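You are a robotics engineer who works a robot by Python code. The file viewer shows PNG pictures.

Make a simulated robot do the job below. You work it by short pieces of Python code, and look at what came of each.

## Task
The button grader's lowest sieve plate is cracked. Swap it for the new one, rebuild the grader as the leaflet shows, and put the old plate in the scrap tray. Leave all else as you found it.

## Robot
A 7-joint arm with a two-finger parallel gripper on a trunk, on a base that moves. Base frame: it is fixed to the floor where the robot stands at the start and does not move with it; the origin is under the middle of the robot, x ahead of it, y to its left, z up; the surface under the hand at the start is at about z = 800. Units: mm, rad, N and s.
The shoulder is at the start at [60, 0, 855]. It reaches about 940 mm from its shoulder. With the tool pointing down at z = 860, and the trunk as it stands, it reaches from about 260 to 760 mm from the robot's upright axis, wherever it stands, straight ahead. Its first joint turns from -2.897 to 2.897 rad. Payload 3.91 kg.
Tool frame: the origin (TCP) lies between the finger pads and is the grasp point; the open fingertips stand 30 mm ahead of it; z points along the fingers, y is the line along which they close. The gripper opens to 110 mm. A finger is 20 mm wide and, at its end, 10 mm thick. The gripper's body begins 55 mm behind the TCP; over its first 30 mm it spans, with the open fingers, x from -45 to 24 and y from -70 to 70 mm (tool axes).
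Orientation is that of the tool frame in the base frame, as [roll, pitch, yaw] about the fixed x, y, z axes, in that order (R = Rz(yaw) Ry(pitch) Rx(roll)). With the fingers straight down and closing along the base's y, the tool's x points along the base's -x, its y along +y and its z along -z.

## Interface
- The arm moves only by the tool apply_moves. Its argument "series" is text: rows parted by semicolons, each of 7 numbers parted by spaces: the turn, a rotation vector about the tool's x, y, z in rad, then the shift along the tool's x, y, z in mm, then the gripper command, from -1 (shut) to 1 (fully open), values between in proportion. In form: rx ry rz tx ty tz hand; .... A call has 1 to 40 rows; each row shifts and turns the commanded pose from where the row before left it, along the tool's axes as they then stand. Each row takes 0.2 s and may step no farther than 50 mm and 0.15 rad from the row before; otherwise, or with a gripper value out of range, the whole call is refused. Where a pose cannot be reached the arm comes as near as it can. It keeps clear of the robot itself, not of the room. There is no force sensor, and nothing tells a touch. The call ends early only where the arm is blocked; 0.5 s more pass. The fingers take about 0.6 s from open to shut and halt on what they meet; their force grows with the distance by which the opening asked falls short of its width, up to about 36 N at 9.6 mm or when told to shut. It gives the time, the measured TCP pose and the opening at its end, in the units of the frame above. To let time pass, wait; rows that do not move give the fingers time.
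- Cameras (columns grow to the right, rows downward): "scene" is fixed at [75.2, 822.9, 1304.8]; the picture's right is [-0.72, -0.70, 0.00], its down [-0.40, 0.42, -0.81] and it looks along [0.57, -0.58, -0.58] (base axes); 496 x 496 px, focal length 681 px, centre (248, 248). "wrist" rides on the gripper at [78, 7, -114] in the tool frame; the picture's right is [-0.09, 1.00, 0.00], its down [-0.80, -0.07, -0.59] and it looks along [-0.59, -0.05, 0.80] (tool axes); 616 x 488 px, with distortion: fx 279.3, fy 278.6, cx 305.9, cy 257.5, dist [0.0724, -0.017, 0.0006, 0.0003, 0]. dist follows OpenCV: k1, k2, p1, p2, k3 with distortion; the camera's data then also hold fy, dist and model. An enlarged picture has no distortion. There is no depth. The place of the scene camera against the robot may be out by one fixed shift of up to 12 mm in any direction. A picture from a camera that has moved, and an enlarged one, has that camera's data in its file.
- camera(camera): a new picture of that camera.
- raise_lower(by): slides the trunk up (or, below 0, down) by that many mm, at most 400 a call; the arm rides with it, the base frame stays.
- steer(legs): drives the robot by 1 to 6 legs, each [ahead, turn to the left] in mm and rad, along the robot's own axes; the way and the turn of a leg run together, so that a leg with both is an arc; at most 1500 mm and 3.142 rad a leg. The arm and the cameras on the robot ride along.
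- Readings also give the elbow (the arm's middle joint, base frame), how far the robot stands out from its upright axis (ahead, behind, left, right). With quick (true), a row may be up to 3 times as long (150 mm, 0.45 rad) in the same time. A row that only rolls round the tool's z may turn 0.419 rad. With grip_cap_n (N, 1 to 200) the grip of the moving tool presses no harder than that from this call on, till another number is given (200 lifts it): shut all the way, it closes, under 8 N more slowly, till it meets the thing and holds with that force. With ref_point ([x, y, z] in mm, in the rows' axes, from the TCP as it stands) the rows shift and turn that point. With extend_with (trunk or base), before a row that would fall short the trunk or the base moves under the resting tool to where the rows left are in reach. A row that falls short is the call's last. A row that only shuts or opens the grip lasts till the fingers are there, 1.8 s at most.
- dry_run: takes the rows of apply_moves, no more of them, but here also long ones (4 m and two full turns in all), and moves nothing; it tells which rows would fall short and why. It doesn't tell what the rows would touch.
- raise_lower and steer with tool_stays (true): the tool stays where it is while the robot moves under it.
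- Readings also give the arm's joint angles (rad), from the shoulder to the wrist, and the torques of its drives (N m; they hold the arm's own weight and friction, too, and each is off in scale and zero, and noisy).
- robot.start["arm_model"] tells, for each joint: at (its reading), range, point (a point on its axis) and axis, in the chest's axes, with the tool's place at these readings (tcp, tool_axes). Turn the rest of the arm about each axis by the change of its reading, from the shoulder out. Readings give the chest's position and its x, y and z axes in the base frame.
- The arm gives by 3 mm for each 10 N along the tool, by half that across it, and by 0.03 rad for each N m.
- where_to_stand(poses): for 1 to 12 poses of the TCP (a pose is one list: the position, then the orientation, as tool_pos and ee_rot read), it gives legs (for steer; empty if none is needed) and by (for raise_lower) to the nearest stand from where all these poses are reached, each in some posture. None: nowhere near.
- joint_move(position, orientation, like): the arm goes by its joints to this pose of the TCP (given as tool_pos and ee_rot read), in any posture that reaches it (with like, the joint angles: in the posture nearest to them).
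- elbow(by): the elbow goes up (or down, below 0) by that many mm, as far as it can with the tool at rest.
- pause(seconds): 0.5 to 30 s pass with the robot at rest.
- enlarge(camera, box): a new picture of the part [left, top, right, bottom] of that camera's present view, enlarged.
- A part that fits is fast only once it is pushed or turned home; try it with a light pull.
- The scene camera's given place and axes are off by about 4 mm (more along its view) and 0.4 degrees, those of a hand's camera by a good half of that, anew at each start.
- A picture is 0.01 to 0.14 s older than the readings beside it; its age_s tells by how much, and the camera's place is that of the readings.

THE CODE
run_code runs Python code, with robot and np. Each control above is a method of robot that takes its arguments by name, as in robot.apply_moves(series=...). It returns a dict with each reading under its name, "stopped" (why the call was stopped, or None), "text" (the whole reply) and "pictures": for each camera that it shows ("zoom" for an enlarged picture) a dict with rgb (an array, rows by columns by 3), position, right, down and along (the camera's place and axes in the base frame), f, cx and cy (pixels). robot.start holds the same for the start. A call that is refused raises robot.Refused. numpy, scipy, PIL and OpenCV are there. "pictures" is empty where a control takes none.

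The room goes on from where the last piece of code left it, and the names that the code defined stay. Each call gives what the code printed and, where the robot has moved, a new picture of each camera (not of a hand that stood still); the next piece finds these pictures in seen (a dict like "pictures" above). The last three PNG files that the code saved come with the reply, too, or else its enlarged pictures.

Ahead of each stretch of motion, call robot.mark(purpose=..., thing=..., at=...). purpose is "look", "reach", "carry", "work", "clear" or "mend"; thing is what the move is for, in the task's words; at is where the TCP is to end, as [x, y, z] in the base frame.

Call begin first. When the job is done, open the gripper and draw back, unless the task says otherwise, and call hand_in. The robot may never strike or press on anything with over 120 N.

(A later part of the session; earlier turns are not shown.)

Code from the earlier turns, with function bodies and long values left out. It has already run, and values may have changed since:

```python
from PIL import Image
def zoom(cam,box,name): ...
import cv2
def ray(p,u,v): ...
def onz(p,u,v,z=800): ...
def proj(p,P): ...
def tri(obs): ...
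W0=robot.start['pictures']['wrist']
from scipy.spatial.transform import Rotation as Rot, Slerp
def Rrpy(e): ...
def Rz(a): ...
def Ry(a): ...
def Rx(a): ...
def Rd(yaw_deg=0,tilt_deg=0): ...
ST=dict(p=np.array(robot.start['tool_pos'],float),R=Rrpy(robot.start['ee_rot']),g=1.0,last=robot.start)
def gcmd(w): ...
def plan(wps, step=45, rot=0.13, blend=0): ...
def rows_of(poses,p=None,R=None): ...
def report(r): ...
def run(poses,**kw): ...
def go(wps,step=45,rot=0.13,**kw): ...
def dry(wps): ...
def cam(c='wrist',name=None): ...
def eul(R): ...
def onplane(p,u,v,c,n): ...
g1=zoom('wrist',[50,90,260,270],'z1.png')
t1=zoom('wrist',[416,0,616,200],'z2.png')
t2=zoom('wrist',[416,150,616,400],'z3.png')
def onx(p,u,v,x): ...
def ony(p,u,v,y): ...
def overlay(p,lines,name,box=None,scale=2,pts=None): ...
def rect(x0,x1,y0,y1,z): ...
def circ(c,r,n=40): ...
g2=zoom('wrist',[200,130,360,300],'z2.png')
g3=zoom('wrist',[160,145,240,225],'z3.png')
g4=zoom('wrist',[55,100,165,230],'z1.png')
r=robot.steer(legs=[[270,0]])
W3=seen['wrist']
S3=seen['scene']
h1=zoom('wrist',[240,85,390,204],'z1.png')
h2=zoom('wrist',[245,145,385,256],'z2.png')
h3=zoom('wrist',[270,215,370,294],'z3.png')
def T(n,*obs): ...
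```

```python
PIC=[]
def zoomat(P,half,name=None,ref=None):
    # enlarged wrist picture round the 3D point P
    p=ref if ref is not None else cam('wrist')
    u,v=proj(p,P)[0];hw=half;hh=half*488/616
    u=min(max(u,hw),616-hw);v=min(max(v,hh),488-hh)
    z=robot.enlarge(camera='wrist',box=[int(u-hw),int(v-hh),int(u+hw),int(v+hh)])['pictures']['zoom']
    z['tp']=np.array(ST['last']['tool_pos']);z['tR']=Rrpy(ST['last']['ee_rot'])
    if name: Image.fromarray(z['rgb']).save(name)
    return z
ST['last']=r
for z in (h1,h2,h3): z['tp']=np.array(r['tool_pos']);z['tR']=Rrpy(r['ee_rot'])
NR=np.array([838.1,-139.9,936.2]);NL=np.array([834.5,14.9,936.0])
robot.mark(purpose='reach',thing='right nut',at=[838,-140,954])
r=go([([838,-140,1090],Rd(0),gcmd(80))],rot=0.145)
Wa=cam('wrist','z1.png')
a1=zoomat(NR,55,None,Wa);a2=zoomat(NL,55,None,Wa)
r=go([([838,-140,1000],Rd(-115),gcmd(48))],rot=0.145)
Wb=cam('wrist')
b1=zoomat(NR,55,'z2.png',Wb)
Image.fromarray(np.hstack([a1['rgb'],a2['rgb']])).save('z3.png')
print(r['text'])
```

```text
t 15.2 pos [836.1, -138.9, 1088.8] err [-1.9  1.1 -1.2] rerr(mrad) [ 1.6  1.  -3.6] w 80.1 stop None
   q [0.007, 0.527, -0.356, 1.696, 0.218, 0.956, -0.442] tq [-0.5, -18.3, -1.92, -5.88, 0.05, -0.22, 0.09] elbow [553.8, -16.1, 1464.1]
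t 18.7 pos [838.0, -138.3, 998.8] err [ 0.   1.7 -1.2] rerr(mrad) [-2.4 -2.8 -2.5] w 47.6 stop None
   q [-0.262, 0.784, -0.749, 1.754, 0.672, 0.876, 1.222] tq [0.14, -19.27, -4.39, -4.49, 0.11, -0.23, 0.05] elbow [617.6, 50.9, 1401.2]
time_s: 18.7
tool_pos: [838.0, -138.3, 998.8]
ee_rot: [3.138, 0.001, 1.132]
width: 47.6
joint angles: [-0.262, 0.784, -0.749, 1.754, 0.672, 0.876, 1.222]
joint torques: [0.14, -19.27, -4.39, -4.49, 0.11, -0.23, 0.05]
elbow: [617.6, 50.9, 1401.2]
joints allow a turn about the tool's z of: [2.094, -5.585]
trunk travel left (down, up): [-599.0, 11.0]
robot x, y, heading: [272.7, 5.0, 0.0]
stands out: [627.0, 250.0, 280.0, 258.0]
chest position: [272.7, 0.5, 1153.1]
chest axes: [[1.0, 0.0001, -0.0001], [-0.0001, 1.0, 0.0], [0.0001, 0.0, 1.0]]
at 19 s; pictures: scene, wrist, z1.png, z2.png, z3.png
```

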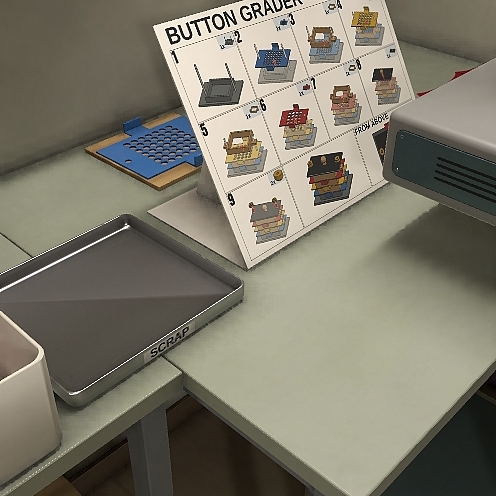

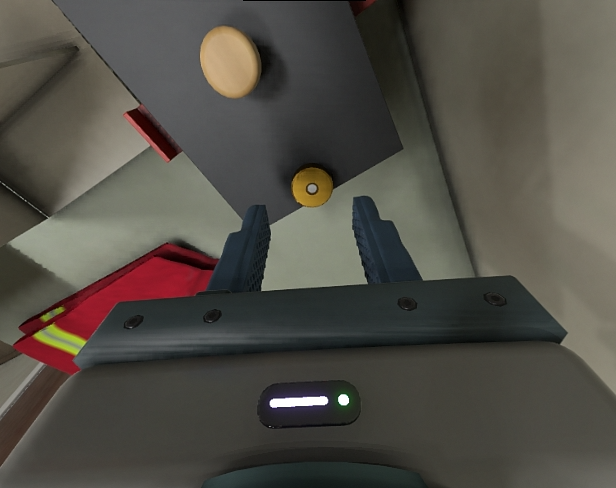

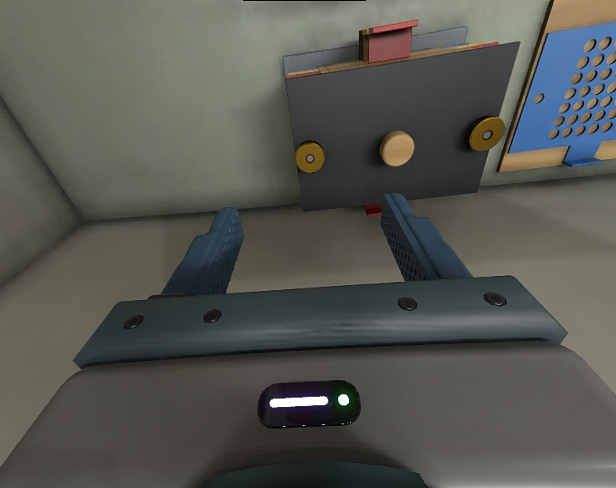

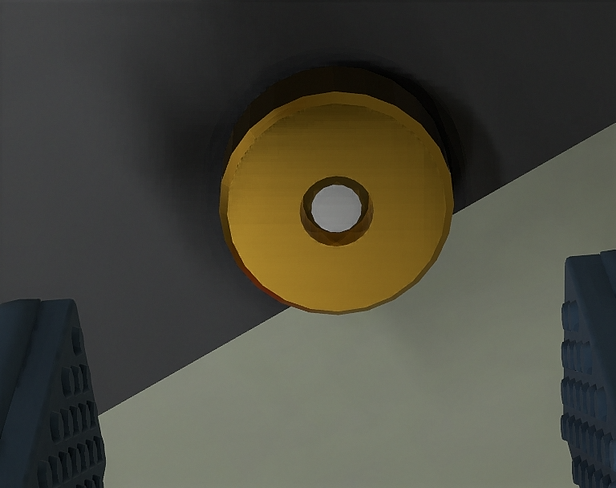

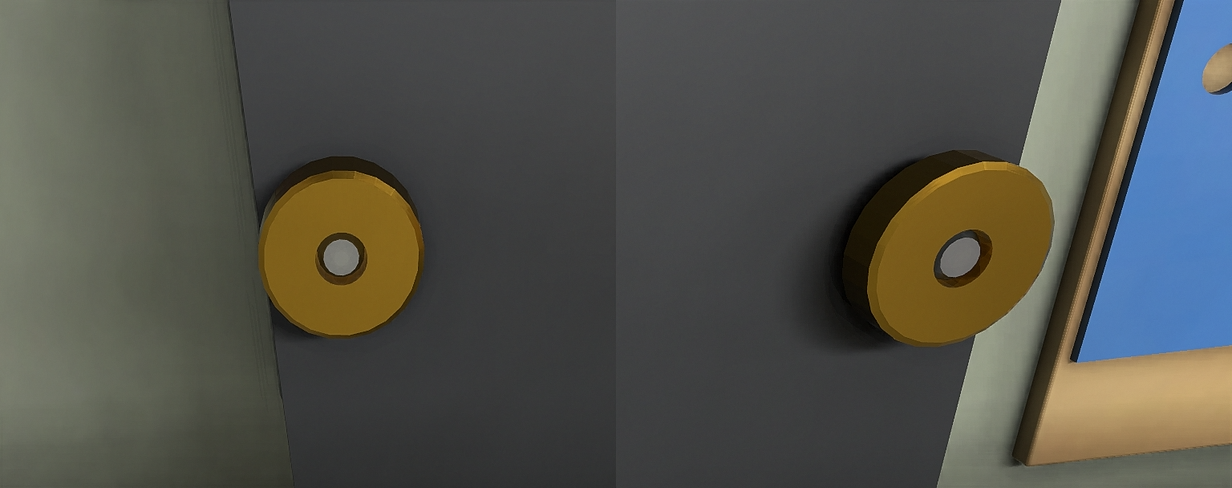

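```python
from scipy.optimize import least_squares
def blob(p,uv,tol=28,maxr=60):
    im=cv2.GaussianBlur(p['rgb'],(3,3),0).astype(np.uint8)
    m=np.zeros((im.shape[0]+2,im.shape[1]+2),np.uint8)
    cv2.floodFill(im.copy(),m,(int(uv[0]),int(uv[1])),0,(tol,)*3,(tol,)*3,cv2.FLOODFILL_MASK_ONLY|cv2.FLOODFILL_FIXED_RANGE|(1<<8)|4)
    ys,xs=np.nonzero(m[1:-1,1:-1]);return xs.mean(),ys.mean(),np.sqrt(len(xs)/np.pi)
print(blob(b1,(336,208)),blob(a1,(341,257)),blob(a2,(344,257)),blob(h1,(285,189),50),blob(h2,(325,383),50),blob(g4,(286,181),40))
for z in (g1,g2,g3,g4): z['tp']=np.array([568.4,-151.0,1219.2]);z['tR']=Rrpy([3.14,0.003,-1.564])
for z in (a1,b1,h1,g4):
    print(np.round(z['tR'].T@(z['position']-z['tp']),2), np.round(z['tR'].T@z['along']*100,2),np.round(z['tR'].T@z['right']*100,2))
Wb['tp']=b1['tp'];Wb['tR']=b1['tR'];Wa['tp']=a1['tp'];Wa['tR']=a1['tR']
f1=robot.enlarge(camera='wrist',box=[210,180,410,338])['pictures']['zoom'];f1['tp']=b1['tp'];f1['tR']=b1['tR']
def tl(p,P): return p['tp']+np.array(P,float)@p['tR'].T
w=47.6/2
L=[(tl(f1,rect(-10,10,s*w,s*(w+10),30)),'yellow') for s in (1,-1)]+[(tl(f1,[[10,s*w,30],[10,s*w,-55]]),'yellow') for s in (1,-1)]+[(tl(f1,[[-10,s*w,30],[-10,s*w,-55]]),'yellow') for s in (1,-1)]
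overlay(f1,L,'z1.png',scale=2)
L=[(tl(Wb,rect(-24,24,-65,65,-55)),'yellow'),(tl(Wb,rect(-24,24,-65,65,-70)),'red')]
overlay(Wb,L,'z2.png',scale=2)
```

```text
(np.float64(335.7956326987682), np.float64(208.20156774916015), np.float64(23.84326858306659)) (np.float64(340.7978947368421), np.float64(256.90315789473686), np.float64(17.38949084575512)) (np.float64(343.77560106856635), np.float64(256.8272484416741), np.float64(18.906665549070173)) (np.float64(284.37735849056605), np.float64(189.16981132075472), np.float64(9.18434101276213)) (np.float64(324.59375), np.float64(382.99375), np.float64(7.136496464611085)) (np.float64(286.2056074766355), np.float64(180.51401869158877), np.float64(8.253382073025046))
[  77.7    7.1 -114.2] [-59.4  -5.3  80.3] [-8.9 99.6 -0. ]
[  75.9    6.5 -112.2] [-59.2  -5.2  80.4] [-8.9 99.6 -0.1]
[  77.9    8.9 -111.7] [-59.2  -5.4  80.4] [-9.  99.6  0.1]
[  78.2    6.4 -113.7] [-59.1  -5.4  80.5] [-9.  99.6  0.1]
at 19 s; pictures: z1.png, z2.png
```

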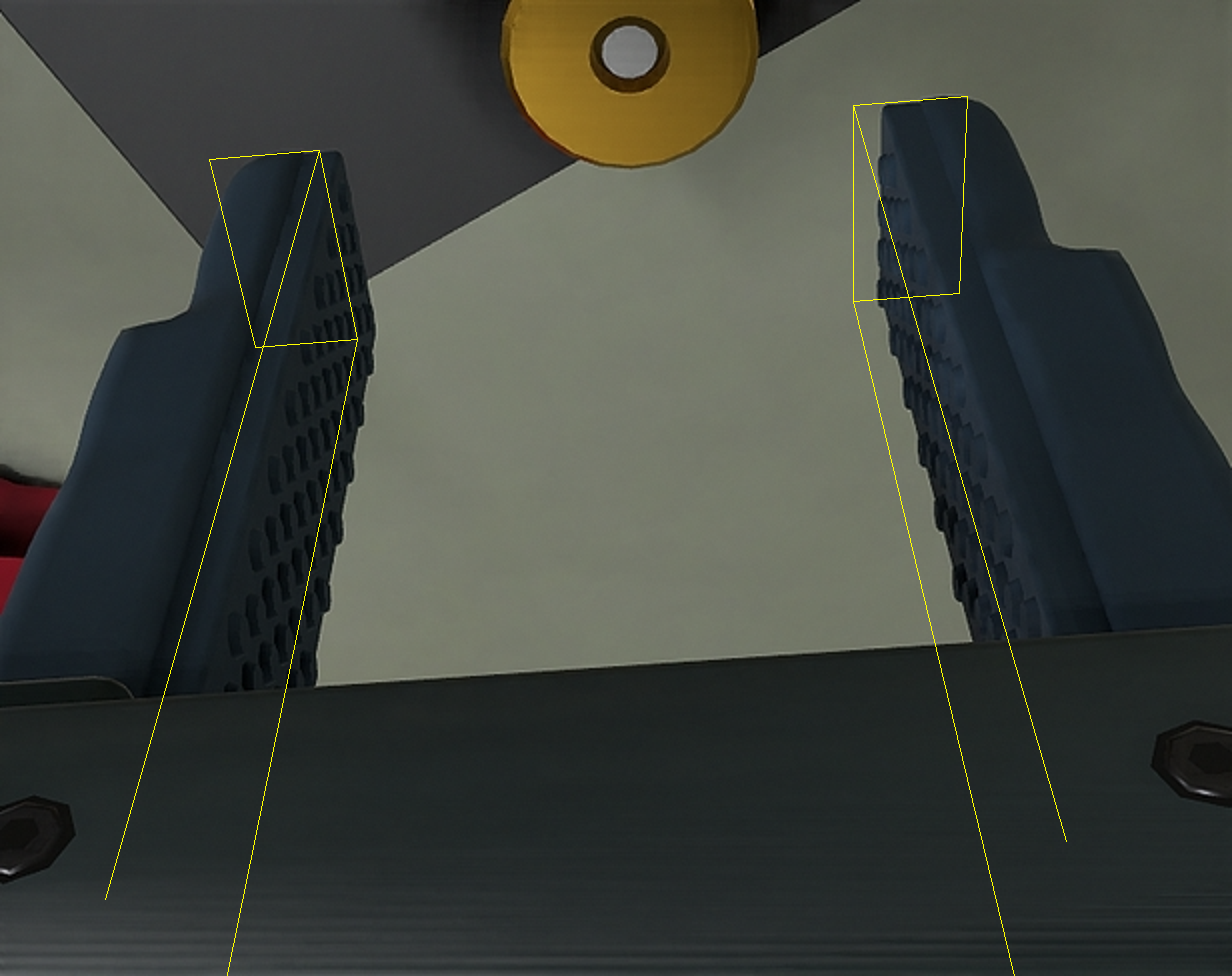

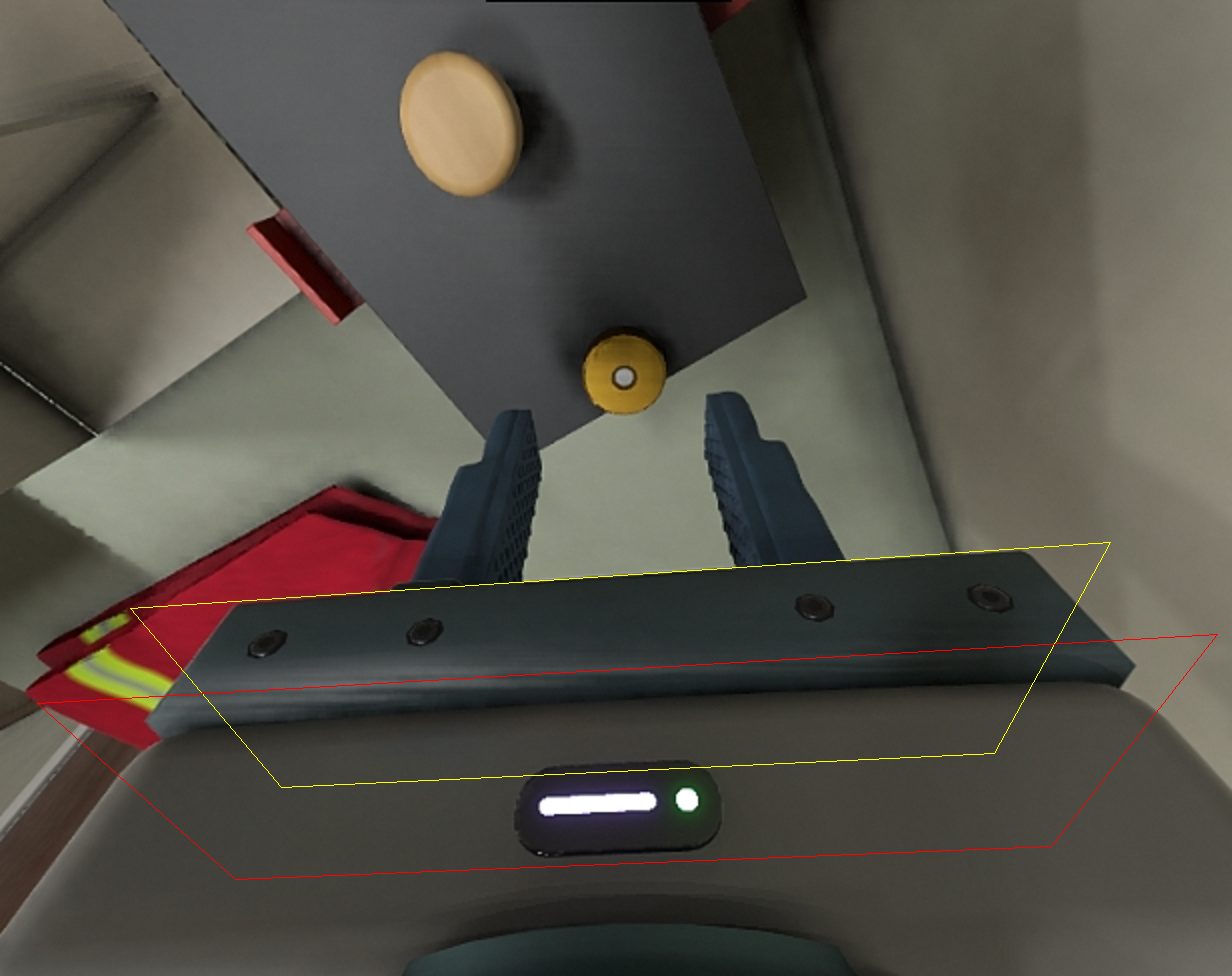

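```python
for i in range(3):
    r=robot.camera(camera='wrist');p=r['pictures']['wrist']
    print(r.get('tool_pos'),r.get('ee_rot'),p['position'],list(r.keys()))
print(b1['position'],Wb['position'],seen['wrist']['position'],b1['tp'])
print(r['text'])
AM=robot.start['arm_model']
def fk(q,chest=None,axes=None):
    pts=np.array(AM['point'],float);ax=np.array(AM['axis'],float);tcp=np.array(AM['tcp'],float);Rt=np.array(AM['tool_axes'],float).T
    for i in range(7):
        R=Rot.from_rotvec(ax[i]/np.linalg.norm(ax[i])*(q[i]-AM['at'][i])).as_matrix();o=pts[i].copy()
        pts[i+1:]=(pts[i+1:]-o)@R.T+o;ax[i+1:]=ax[i+1:]@R.T;tcp=R@(tcp-o)+o;Rt=R@Rt
    c=np.zeros(3) if chest is None else np.array(chest)
    return pts+c,tcp+c,Rt,ax
l=ST['last'];print(fk(l['joint angles'],l['chest position'])[:2])
```

```text
None None [ 875.8  -72.1 1110.9] ['stopped', 'text', 'taken', 'pictures']
None None [ 875.8  -72.1 1110.9] ['stopped', 'text', 'taken', 'pictures']
None None [ 875.8  -72.1 1110.9] ['stopped', 'text', 'taken', 'pictures']
[ 875.8  -72.1 1110.9] [ 875.8  -72.1 1110.9] [ 875.8  -72.1 1110.9] [ 838.  -138.3  998.8]
taken
(array([[ 332.7,    0.4,  993.2],
       [ 332.7,    0.4, 1153.2],
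       [ 410.4,   21.2, 1233.9],
       [ 617.4,   50. , 1402.7],
       [ 708.1,   -8.1, 1354. ],
       [ 837. , -138.5, 1202.3],
       [ 837.1, -138.7, 1132.3]]), array([ 837.3, -139.2,  997.3]))
at 19 s; pictures: none, as the robot has not moved
```

```python
def camR(p):
    M=np.stack([p['right'],p['down'],p['along']],1);return Rot.from_matrix(M).as_matrix()
MOUNT=np.zeros(6)
def corr(p,m=None):
    m=MOUNT if m is None else m
    Rc=camR(p);q=dict(p);R2=Rc@Rot.from_rotvec(m[3:]).as_matrix()
    q['position']=np.array(p['position'])+Rc@m[:3];q['right'],q['down'],q['along']=R2.T
    return q
c1=zoomat([899.3,-152.4,921],45,None,Wb);c2=zoomat([777,-154.7,921],45,None,Wb);c3=zoomat([752,-64,905],45,None,Wb);c4=zoomat([836.4,-62,945],55,None,Wb)
Image.fromarray(np.vstack([np.hstack([c1['rgb'],c2['rgb']]),np.hstack([c3['rgb'],c4['rgb']])])).save('z1.png')
OBS={'NR':[(g4,286.2,180.5),(h1,284.4,189.2),(a1,340.8,256.9),(b1,335.8,208.2)],
'NL':[(g1,302,416),(h2,324.6,383.0),(h3,*blob(h3,(301,107),40)[:2]),(a2,343.8,256.8)],
'lidfr':[(g4,129,148),(h1,95,155),(Wa,303.5,210.5),(Wb,403,148)],
'lidnr':[(g4,454,111),(h1,470,111),(Wa,285.5,78.5)],
'lidfl':[(g1,230,431),(h2,171,408),(h3,85,143),(Wa,478,192)],
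}
def ba(OBS,prior=(3,0.004)):
    keys=list(OBS);X0=[tri(OBS[k])[0] for k in keys]
    def res(x,flat=True):
        out=[]
        for i,k in enumerate(keys):
            for p,u,v in OBS[k]:
                o,d=ray(corr(p,x[:6]),u,v);X=x[6+3*i:9+3*i]
                out.append(np.cross(X-o,d)/(0.5 if p['f']>400 else 1.0))
        if not flat: return out
        return np.concatenate(out+[x[:3]/prior[0],x[3:6]/prior[1]])
    s=least_squares(res,np.concatenate([np.zeros(6)]+X0),x_scale=[1]*3+[0.003]*3+[1]*3*len(keys))
    print('mount',np.round(s.x[:3],2),s.x[3:6]*1000)
    rr=iter(res(s.x,False))
    for i,k in enumerate(keys): print(k,s.x[6+3*i:9+3*i],[round(float(np.linalg.norm(next(rr))*(0.5 if p['f']>400 else 1)),2) for p,_,_ in OBS[k]])
    return s.x
x=ba(OBS)
for k in OBS: print(k,tri(OBS[k]))
```

```text
mount [-1.4  0.3  0.4] [-4.6 -2.4 -2.2]
NR [ 841.3 -137.6  936.9] [0.24, 0.24, 0.59, 0.38]
NL [837.5  16.8 937.7] [0.17, 0.08, 0.13, 0.3]
lidfr [ 902.4 -150.   922.4] [0.42, 0.18, 0.43, 1.14]
lidnr [ 780.1 -152.6  921.2] [0.05, 0.03, 0.3]
lidfl [898.6  32.8 923.1] [0.51, 0.34, 0.24, 0.15]
NR (array([ 840.9, -138. ,  931.8]), [1.1253862365674157, 2.7233838488159434, 2.9454255270157166, 1.8618637828447238])
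NL (array([835.1,  16.1, 936.5]), [1.6982601479908892, 0.9752040059941673, 1.0413481888515987, 3.6780449656801317])
lidfr (array([ 903. , -150.3,  916.6]), [1.4676734550768564, 3.000402747582846, 2.871116763108599, 2.2447940819515404])
lidnr (array([ 778.1, -152.9,  917.3]), [1.4285943642773002, 1.8359350204559122, 2.5294916714109696])
lidfl (array([896.1,  32. , 921.7]), [1.1443659589105195, 1.379177418328325, 1.2366071427179899, 3.7499259627374077])
at 19 s; pictures: z1.png
```

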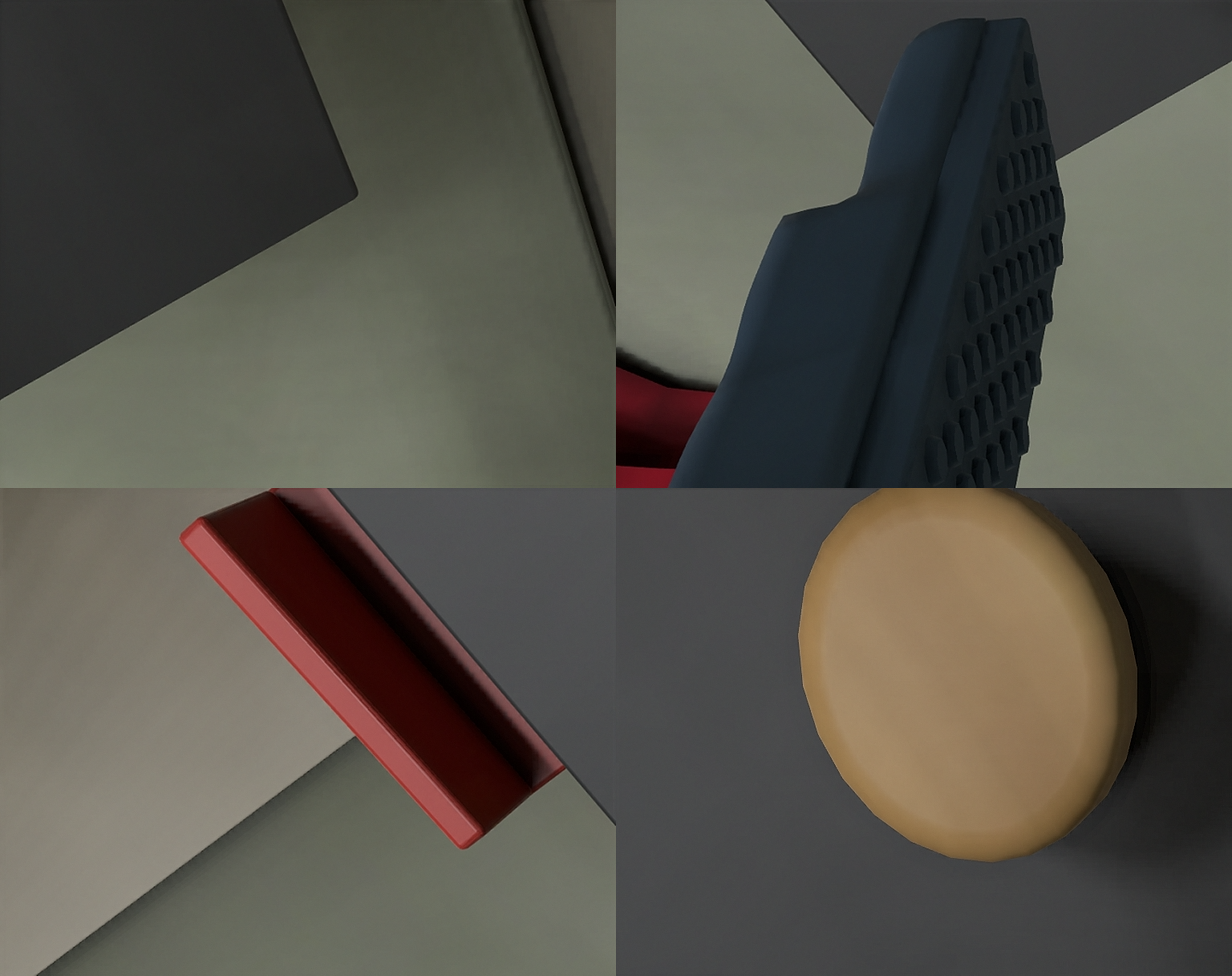

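```python
MOUNT=x[:6].copy()
NR=x[6:9].copy();NL=x[9:12].copy()
CT=np.array([77.8,7.2,-113.6])
samples=[]
def _rct():
    Rs=[z['tR'].T@camR(z) for z in (a1,b1,h1,g4)]+[Rrpy(robot.start['ee_rot']).T@camR(W0)]
    return Rot.from_matrix(np.array(Rs)).mean().as_matrix()
RCT=_rct()
def toolpose(p):
    R=camR(p)@RCT.T;return np.array(p['position'])-R@CT,R
def look(name=None,quiet=False):
    p=cam('wrist',name);P,R=toolpose(p);p['tp'],p['tR']=P,R
    l=ST['last'];Rl=Rrpy(l['ee_rot']);samples.append((Rl.T@(p['position']-np.array(l['tool_pos'])),Rl.T@camR(p)))
    ST['err']=P-ST['p'];ST['rerr']=Rot.from_matrix(R@ST['R'].T).as_rotvec()
    if not quiet: print('   TRUE',P,'err',ST['err'],'rerr',ST['rerr']*1000,'tip',P+30*R[:,2])
    return p
def zat(P,half,name=None,ref=None):
    z=zoomat(P,half,name,corr(ref if ref is not None else cam('wrist')));z['tp'],z['tR']=toolpose(z);return z
def spin(yaw1,dz=0,g=None,pos=None,stepr=0.40):
    # pure roll about the tool's z to an absolute yaw (deg), rising dz
    y0=ST['yaw'];n=int(np.ceil(abs(np.radians(yaw1-y0))/stepr));p0=ST['p'].copy();p1=p0+[0,0,dz] if pos is None else np.array(pos,float)
    ps=[(p0+(p1-p0)*i/n,Rd(y0+(yaw1-y0)*i/n),ST['g'] if g is None else g) for i in range(1,n+1)]
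    r=run(ps);ST['yaw']=yaw1;return r
p=look()
tgt=np.array([NR[0],NR[1],955.5])
r=go([(tgt-ST['err']*[1,1,0.7],Rd(-115),gcmd(42),20)])
ST['yaw']=-115
p=look();z=zat(NR,55,'z1.png',p)
print('nut in tool',p['tR'].T@(NR-p['tp']))
```

```text
TRUE [ 836.7 -139.8  997.3] err [-1.3  0.2 -2.7] rerr [-2.7 -3.9 -2.8] tip [ 836.8 -139.8  967.3]
t 20.0 pos [845.9, -135.3, 956.8] err [ 3.2  2.5 -0.6] rerr(mrad) [-2.4 -2.8 -2.5] w 42.5 stop None
   q [-0.239, 0.866, -0.707, 1.744, 0.742, 0.819, 1.187] tq [-0.29, -19.34, -4.49, -4.23, 0.12, -0.22, 0.09] elbow [637.3, 49.8, 1377.3]
   TRUE [ 842.1 -136.2  956.4] err [-0.5  1.6 -1. ] rerr [-4.1 -0.1 -3. ] tip [ 842.1 -136.3  926.4]
nut in tool [-1.5 -0.2 19.5]
at 20 s; pictures: scene, wrist, z1.png
```

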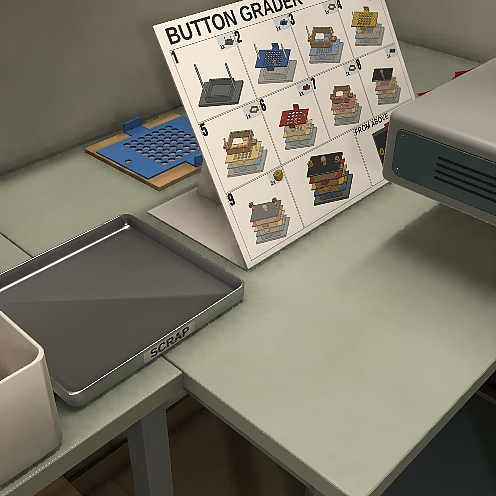

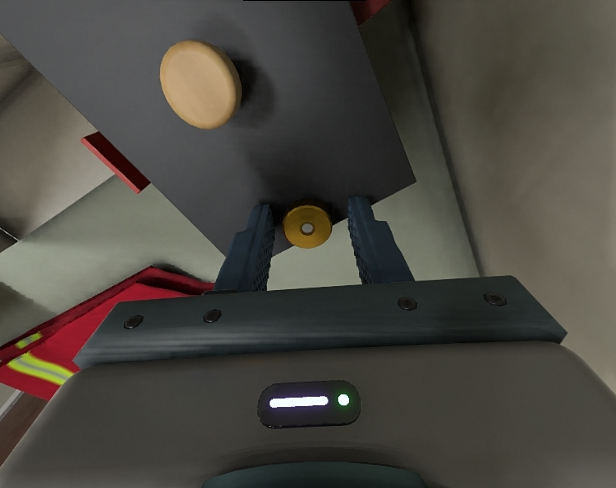

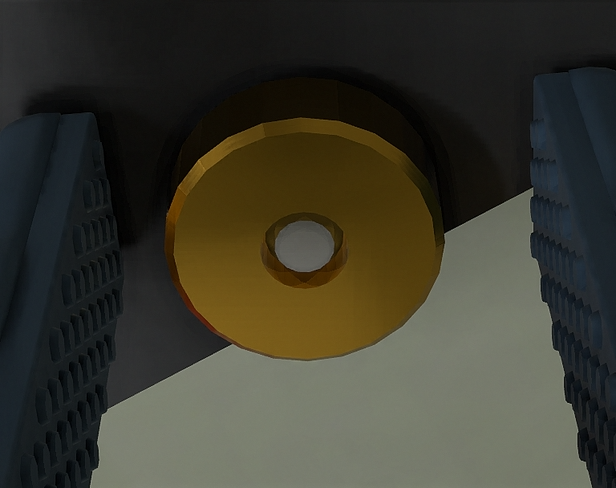

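```python
d1=z
OBS['NR'].append((d1,304.5,245.0))
OBS['lidfr'][-1]=(c1,358,194)
x=ba(OBS)
MOUNT=x[:6].copy();NR=x[6:9].copy();NL=x[9:12].copy()
w=42.5/2
L=[(tl(d1,rect(-10,10,s*w,s*(w+10),30)),'yellow') for s in (1,-1)]+[(tl(d1,[[10,s*w,30],[10,s*w,-55]]),'yellow') for s in (1,-1)]+[(tl(d1,[[-10,s*w,30],[-10,s*w,-55]]),'yellow') for s in (1,-1)]
L+=[(circ([NR[0],NR[1],938],14),'cyan'),(circ([NR[0],NR[1],922],14),'cyan'),(circ(NR,3),'red')]
overlay(corr(d1),L,'z1.png',scale=2)
print('nut in tool',d1['tR'].T@(NR-d1['tp']))
```

```text
mount [-1.1  0.3  0.4] [-4.9 -3.  -2.4]
NR [ 841.3 -137.5  936.9] [0.26, 0.32, 0.68, 0.07, 0.42]
NL [837.5  16.9 937.9] [0.19, 0.08, 0.14, 0.37]
lidfr [ 902.3 -149.9  922.4] [0.51, 0.23, 0.45, 0.39]
lidnr [ 780.  -152.5  921.3] [0.05, 0.05, 0.37]
lidfl [898.5  32.9 923.4] [0.57, 0.36, 0.26, 0.09]
nut in tool [-1.4 -0.2 19.5]
at 20 s; pictures: z1.png
```

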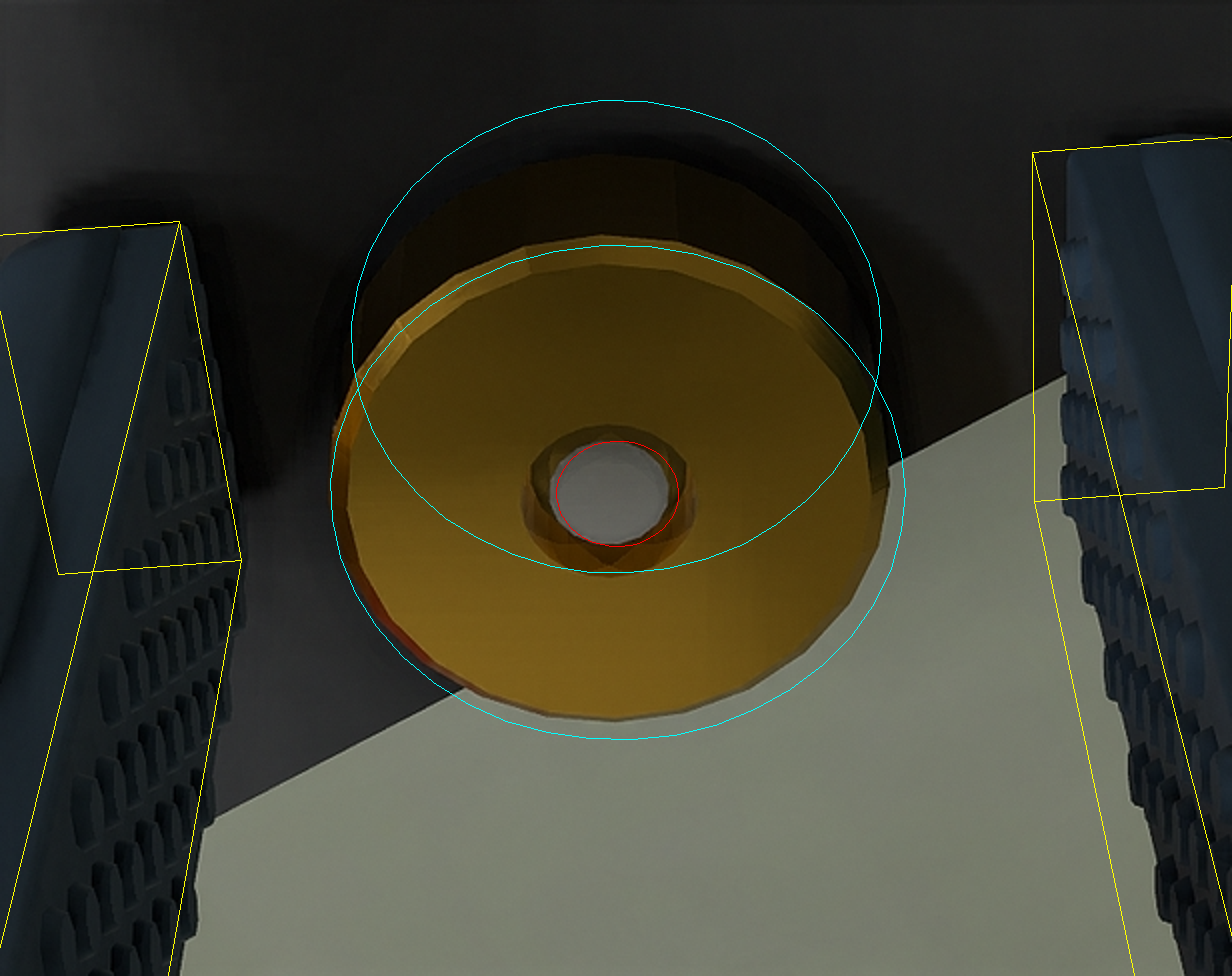

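```python
CT=np.array([77.8,6.6,-113.6]);MOUNT[0]-=0.4
R=ST['R']
r=go([(ST['p']+R@np.array([-1.4,-1.3,1.0]),None,gcmd(31))])
r=go([(None,None,-1)])
p=look();z0=zat(NR,55,None,p)
robot.mark(purpose='work',thing='right nut (unscrew)',at=[841,-138,956])
r=spin(-25,dz=0.7)
p=look();z=zat(NR,55,None,p)
Image.fromarray(np.hstack([z0['rgb'],z['rgb']])).save('z1.png')
for k in ('lidfr','lidnr'): print(k,proj(corr(p),tri([(corr(q),u,v) for q,u,v in OBS[k]])[0]))
```

```text
t 20.5 pos [842.0, -136.3, 956.2] err [ 1.1  2.3 -0.2] rerr(mrad) [-2.4 -2.8 -2.5] w 31.6 stop None
   q [-0.237, 0.862, -0.707, 1.751, 0.742, 0.813, 1.182] tq [0.0, -19.17, -4.46, -4.56, 0.08, -0.12, 0.07] elbow [638.0, 48.2, 1381.1]
t 21.1 pos [841.6, -136.0, 956.2] err [ 0.7  2.6 -0.2] rerr(mrad) [-1.6 -1.  -2.5] w 25.5 stop None
   q [-0.237, 0.862, -0.707, 1.749, 0.74, 0.815, 1.18] tq [0.05, -19.97, -4.69, -4.93, 0.21, -0.47, 0.1] elbow [638.0, 48.2, 1381.1]
   TRUE [ 841.4 -138.8  954.8] err [ 0.5 -0.2 -1.6] rerr [-0.9  0.2 -1.3] tip [ 841.4 -138.8  924.8]
t 22.4 pos [840.9, -137.0, 957.0] err [ 0.   1.6 -0.1] rerr(mrad) [ 0.2 -3.4  7.7] w 25.2 stop None
   q [0.01, 0.757, -0.349, 1.754, 0.379, 0.693, -0.138] tq [1.64, -20.01, -3.25, -5.07, -0.32, -0.47, 0.05] elbow [618.0, -16.0, 1409.3]
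   TRUE [ 839.4 -137.5  955.8] err [-1.5  1.1 -1.2] rerr [ 2.3 -3.4  9.6] tip [ 839.5 -137.4  925.8]
lidfr [[337.2 289.6]]
lidnr [[223.4 131.9]]
at 22 s; pictures: scene, wrist, z1.png
```

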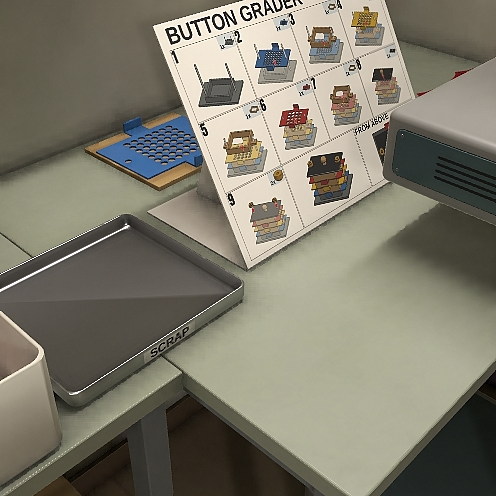

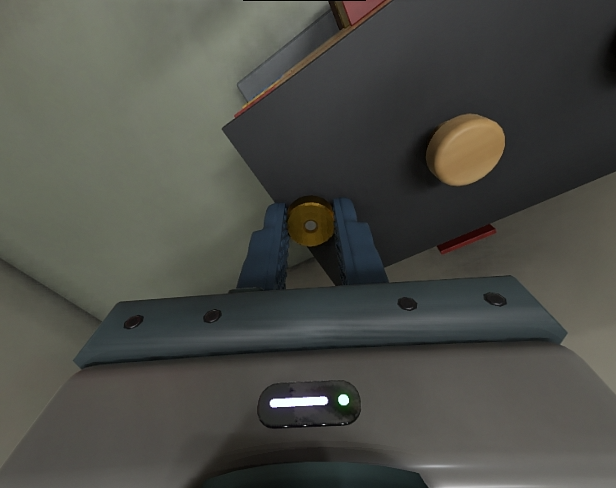

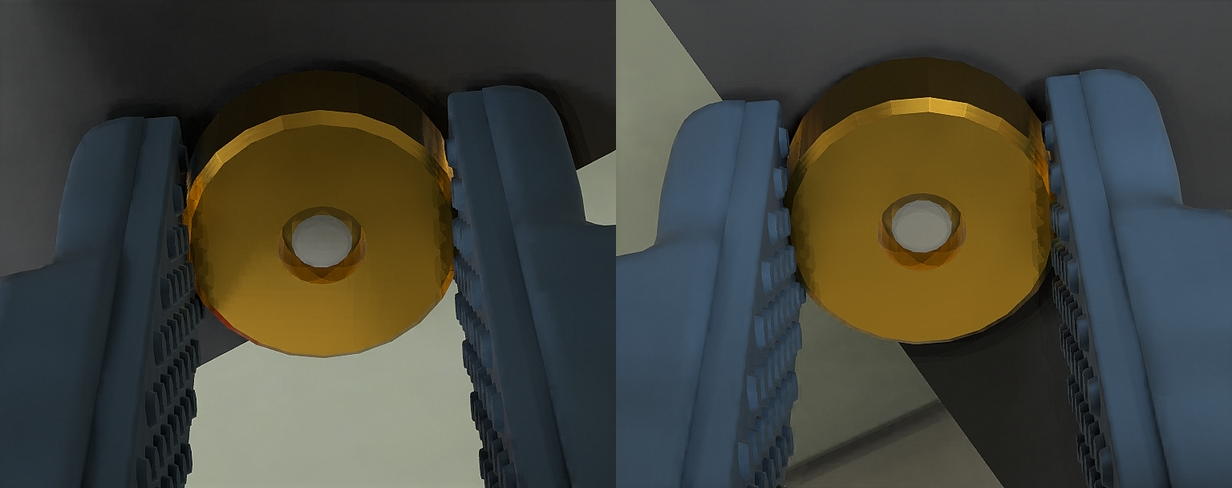

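```python
z00=z0;z01=z
def crop(z,c,h=60,s=5):
    return np.array(Image.fromarray(z['rgb']).crop((c[0]-h,c[1]-h,c[0]+h,c[1]+h)).resize((2*h*s,2*h*s),Image.BICUBIC))
im=np.hstack([crop(z00,(321,240)),crop(z01,(305,226))]);im=np.clip(im.astype(float)*1.8,0,255).astype(np.uint8)
Image.fromarray(im).save('z1.png')
a=zoom('scene',[150,170,330,260],'z2.png')
a=zoom('scene',[240,160,300,220],'z2.png')
a=zoom('scene',[185,45,245,105],'z3.png')
```

```text
(496, 496, 3)
(496, 496, 3)
(496, 496, 3)
at 22 s; pictures: z1.png, z2.png, z3.png
```

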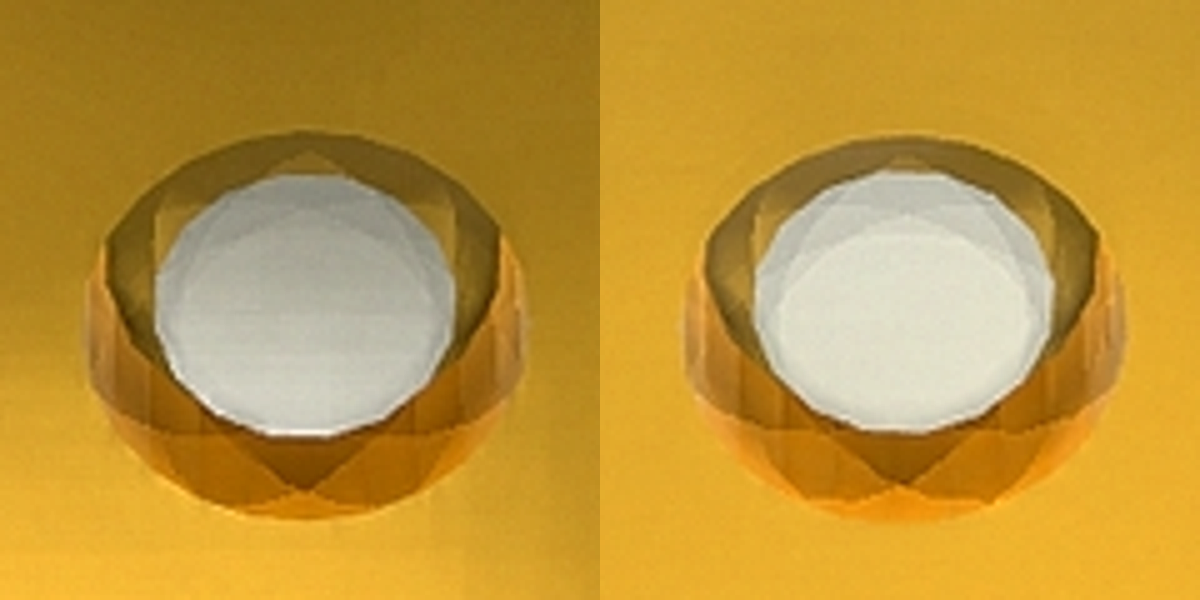

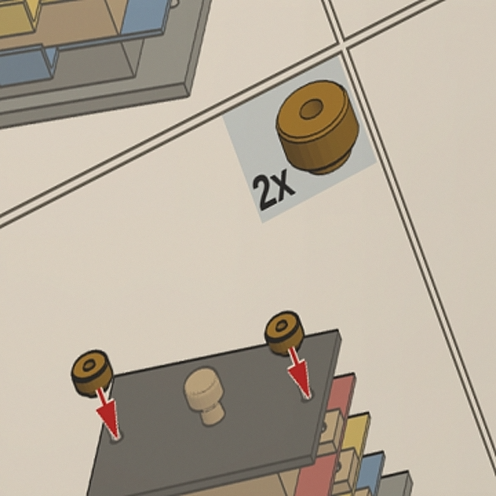

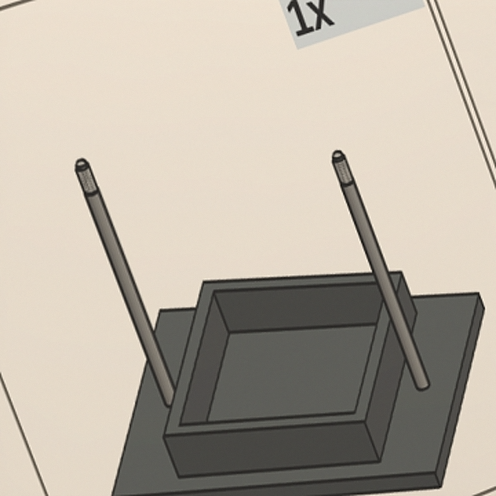

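```python
def nutpos(p,zz,guess_z=None):
    # disc centre from the zoom zz; returns the point in the tool frame at the plane tool x = 0 and by size
    u,v=proj(corr(zz),p)[0];return u,v
r=spin(115,dz=3.0)
p=look();z=zat(NR,55,'z1.png',p)
for zz,uv in ((z00,(321,240)),(z01,(305,226)),(z,None)):
    if uv is None: uv=proj(corr(zz),zz['tp']+zz['tR']@np.array([0,0,18]))[0]
    b=blob(zz,uv,45);o,d=ray(corr(zz),b[0],b[1]);ot=zz['tR'].T@(o-zz['tp']);dt=zz['tR'].T@d
    print(np.round(b,1),'tool@x=0',ot-dt*ot[0]/dt[0],'tool z',zz['tp'][2])
LID={k:tri([(corr(q),u,v) for q,u,v in OBS[k]])[0] for k in ('lidfr','lidnr','lidfl')}
overlay(corr(p),[(np.array([LID['lidnr'],LID['lidfr'],LID['lidfl']]),'red')],'z2.png',scale=2)
```

```text
t 24.2 pos [841.7, -139.0, 956.6] err [ 0.8 -0.4 -3.5] rerr(mrad) [3.  0.7 2.5] w 25.2 stop None
   q [0.449, 0.74, 0.248, 1.749, -0.26, 0.686, -2.072] tq [1.38, -23.9, 0.6, -6.75, -0.4, 0.12, 0.04] elbow [592.9, -114.2, 1407.4]
   TRUE [ 840.3 -137.1  956.1] err [-0.5  1.4 -4. ] rerr [2.5 0.9 4.9] tip [ 840.3 -137.1  926.1]
[321.4 240.9  28.3] tool@x=0 [ 0.   0.2 20.2] tool z 954.7693004243898
[305.2 225.9  27.8] tool@x=0 [ 0.   0.2 19.9] tool z 955.8449687834001
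[321.5 245.5  27.5] tool@x=0 [ 0.   0.2 20.4] tool z 956.1099247284634
at 24 s; pictures: scene, wrist, z1.png, z2.png
```

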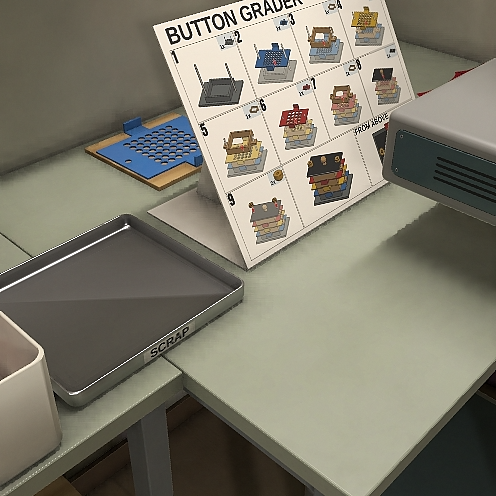

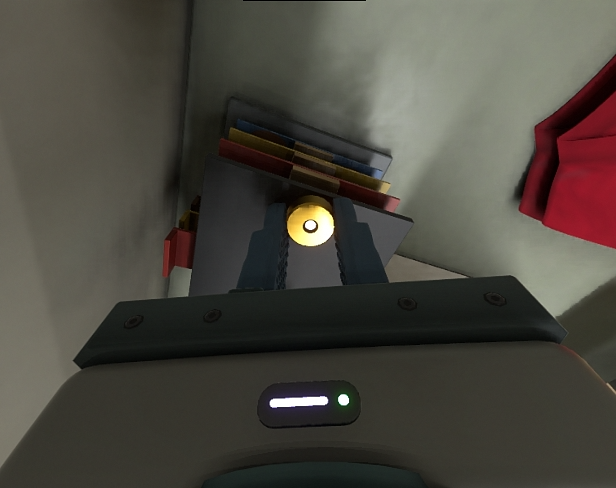

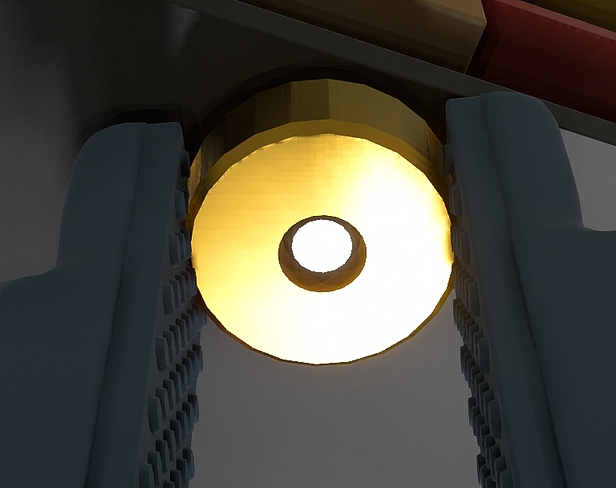

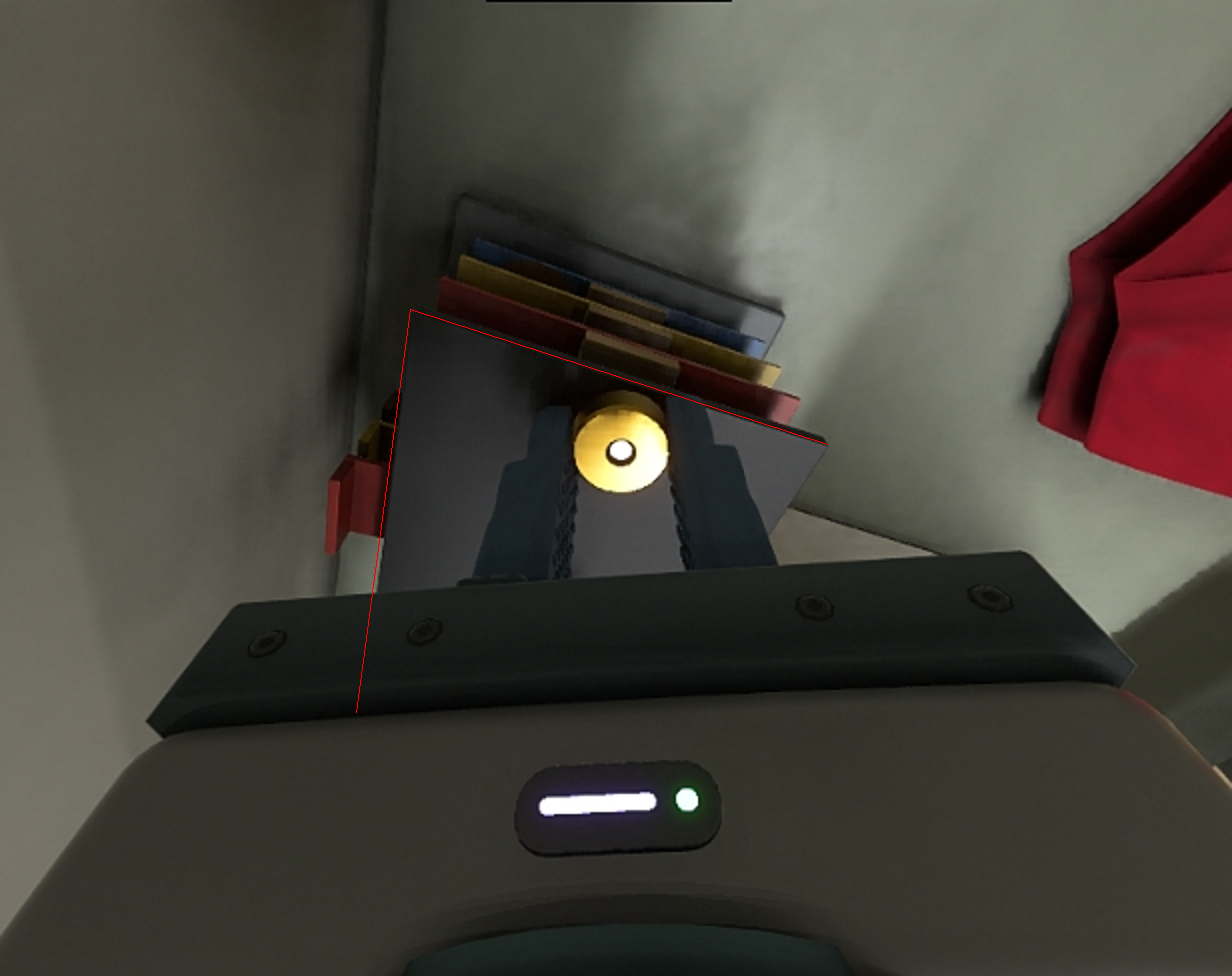

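```python
def stroke_off(xy,z0,rise=1.3,pull=2.5,y0=-115,y1=115):
    # let go, wind back, grip, turn anticlockwise with a light pull
    go([([xy[0],xy[1],z0],None,gcmd(38))])
    go([(None,None,None)]) if False else None
    spin(y0)
    go([(None,None,-1)])
    pa=look()
    spin(y1,dz=rise+pull)
    pb=look()
    return pa,pb
def nut_in_hand(p,name=None,zt=20):
    z=zat(p['tp']+p['tR']@np.array([0,0,zt]),55,name,p)
    uv=proj(corr(z),z['tp']+z['tR']@np.array([0,0,zt]))[0]
    b=blob(z,uv,45);o,d=ray(corr(z),b[0],b[1]);ot=z['tR'].T@(o-z['tp']);dt=z['tR'].T@d
    print('   disc',np.round(b,1),'tool@x=0',ot-dt*ot[0]/dt[0]);return z
# opening alone first, so the fingers are off the nut before the wrist winds back
def stroke_off(xy,z0,rise=1.3,pull=2.5,y0=-115,y1=115):
    run([(np.array([xy[0],xy[1],z0]),ST['R'],ST['g']),(np.array([xy[0],xy[1],z0]),ST['R'],gcmd(38))])
    spin(y0)
    go([(None,None,-1)])
    pa=look()
    spin(y1,dz=rise+pull)
    pb=look();nut_in_hand(pb)
    return pa,pb
turnR=230
pa,pb=stroke_off([841.0,-138.3],957.5);turnR+=230
```

```text
t 24.8 pos [841.5, -138.2, 956.4] err [ 0.5  0.1 -1.1] rerr(mrad) [ 1.6 -1.  -3.5] w 38.2 stop None
   q [0.449, 0.74, 0.246, 1.751, -0.26, 0.684, -2.068] tq [-0.51, -20.33, 1.23, -4.72, 0.12, -0.22, 0.12] elbow [589.9, -116.7, 1410.8]
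t 27.6 pos [840.2, -138.7, 956.8] err [-0.8 -0.4 -0.7] rerr(mrad) [ 3.4 -2.2  0.5] w 38.2 stop None
   q [-0.23, 0.855, -0.702, 1.754, 0.738, 0.815, 1.175] tq [-0.5, -19.7, -4.57, -4.31, 0.13, -0.16, 0.11] elbow [637.3, 46.3, 1379.6]
t 28.1 pos [840.7, -138.7, 956.7] err [-0.3 -0.4 -0.8] rerr(mrad) [ 2.5 -1.8 -4.5] w 25.0 stop None
   q [-0.23, 0.855, -0.702, 1.752, 0.738, 0.815, 1.178] tq [-0.25, -19.76, -4.2, -3.63, 0.03, 0.05, 0.03] elbow [637.3, 46.3, 1379.6]
   TRUE [ 841.1 -137.8  958.7] err [0.1 0.5 1.2] rerr [ 3.4 -2.4 -3.1] tip [ 841.2 -137.7  928.7]
t 30.8 pos [840.3, -135.7, 958.5] err [-0.7  2.6 -2.8] rerr(mrad) [ 4.3  0.2 -0.5] w 25.0 stop None
   q [0.452, 0.735, 0.251, 1.754, -0.26, 0.684, -2.066] tq [2.22, -22.11, -0.08, -6.01, -0.49, 0.15, 0.04] elbow [591.9, -116.9, 1410.2]
   TRUE [ 840.1 -135.8  957.3] err [-0.9  2.5 -4. ] rerr [ 4.2 -0.1  0.2] tip [ 840.1 -135.7  927.3]
   disc [308.8 222.7  27.5] tool@x=0 [ 0.   0.1 25. ]
at 31 s; pictures: scene, wrist, 079_zoom.png
```

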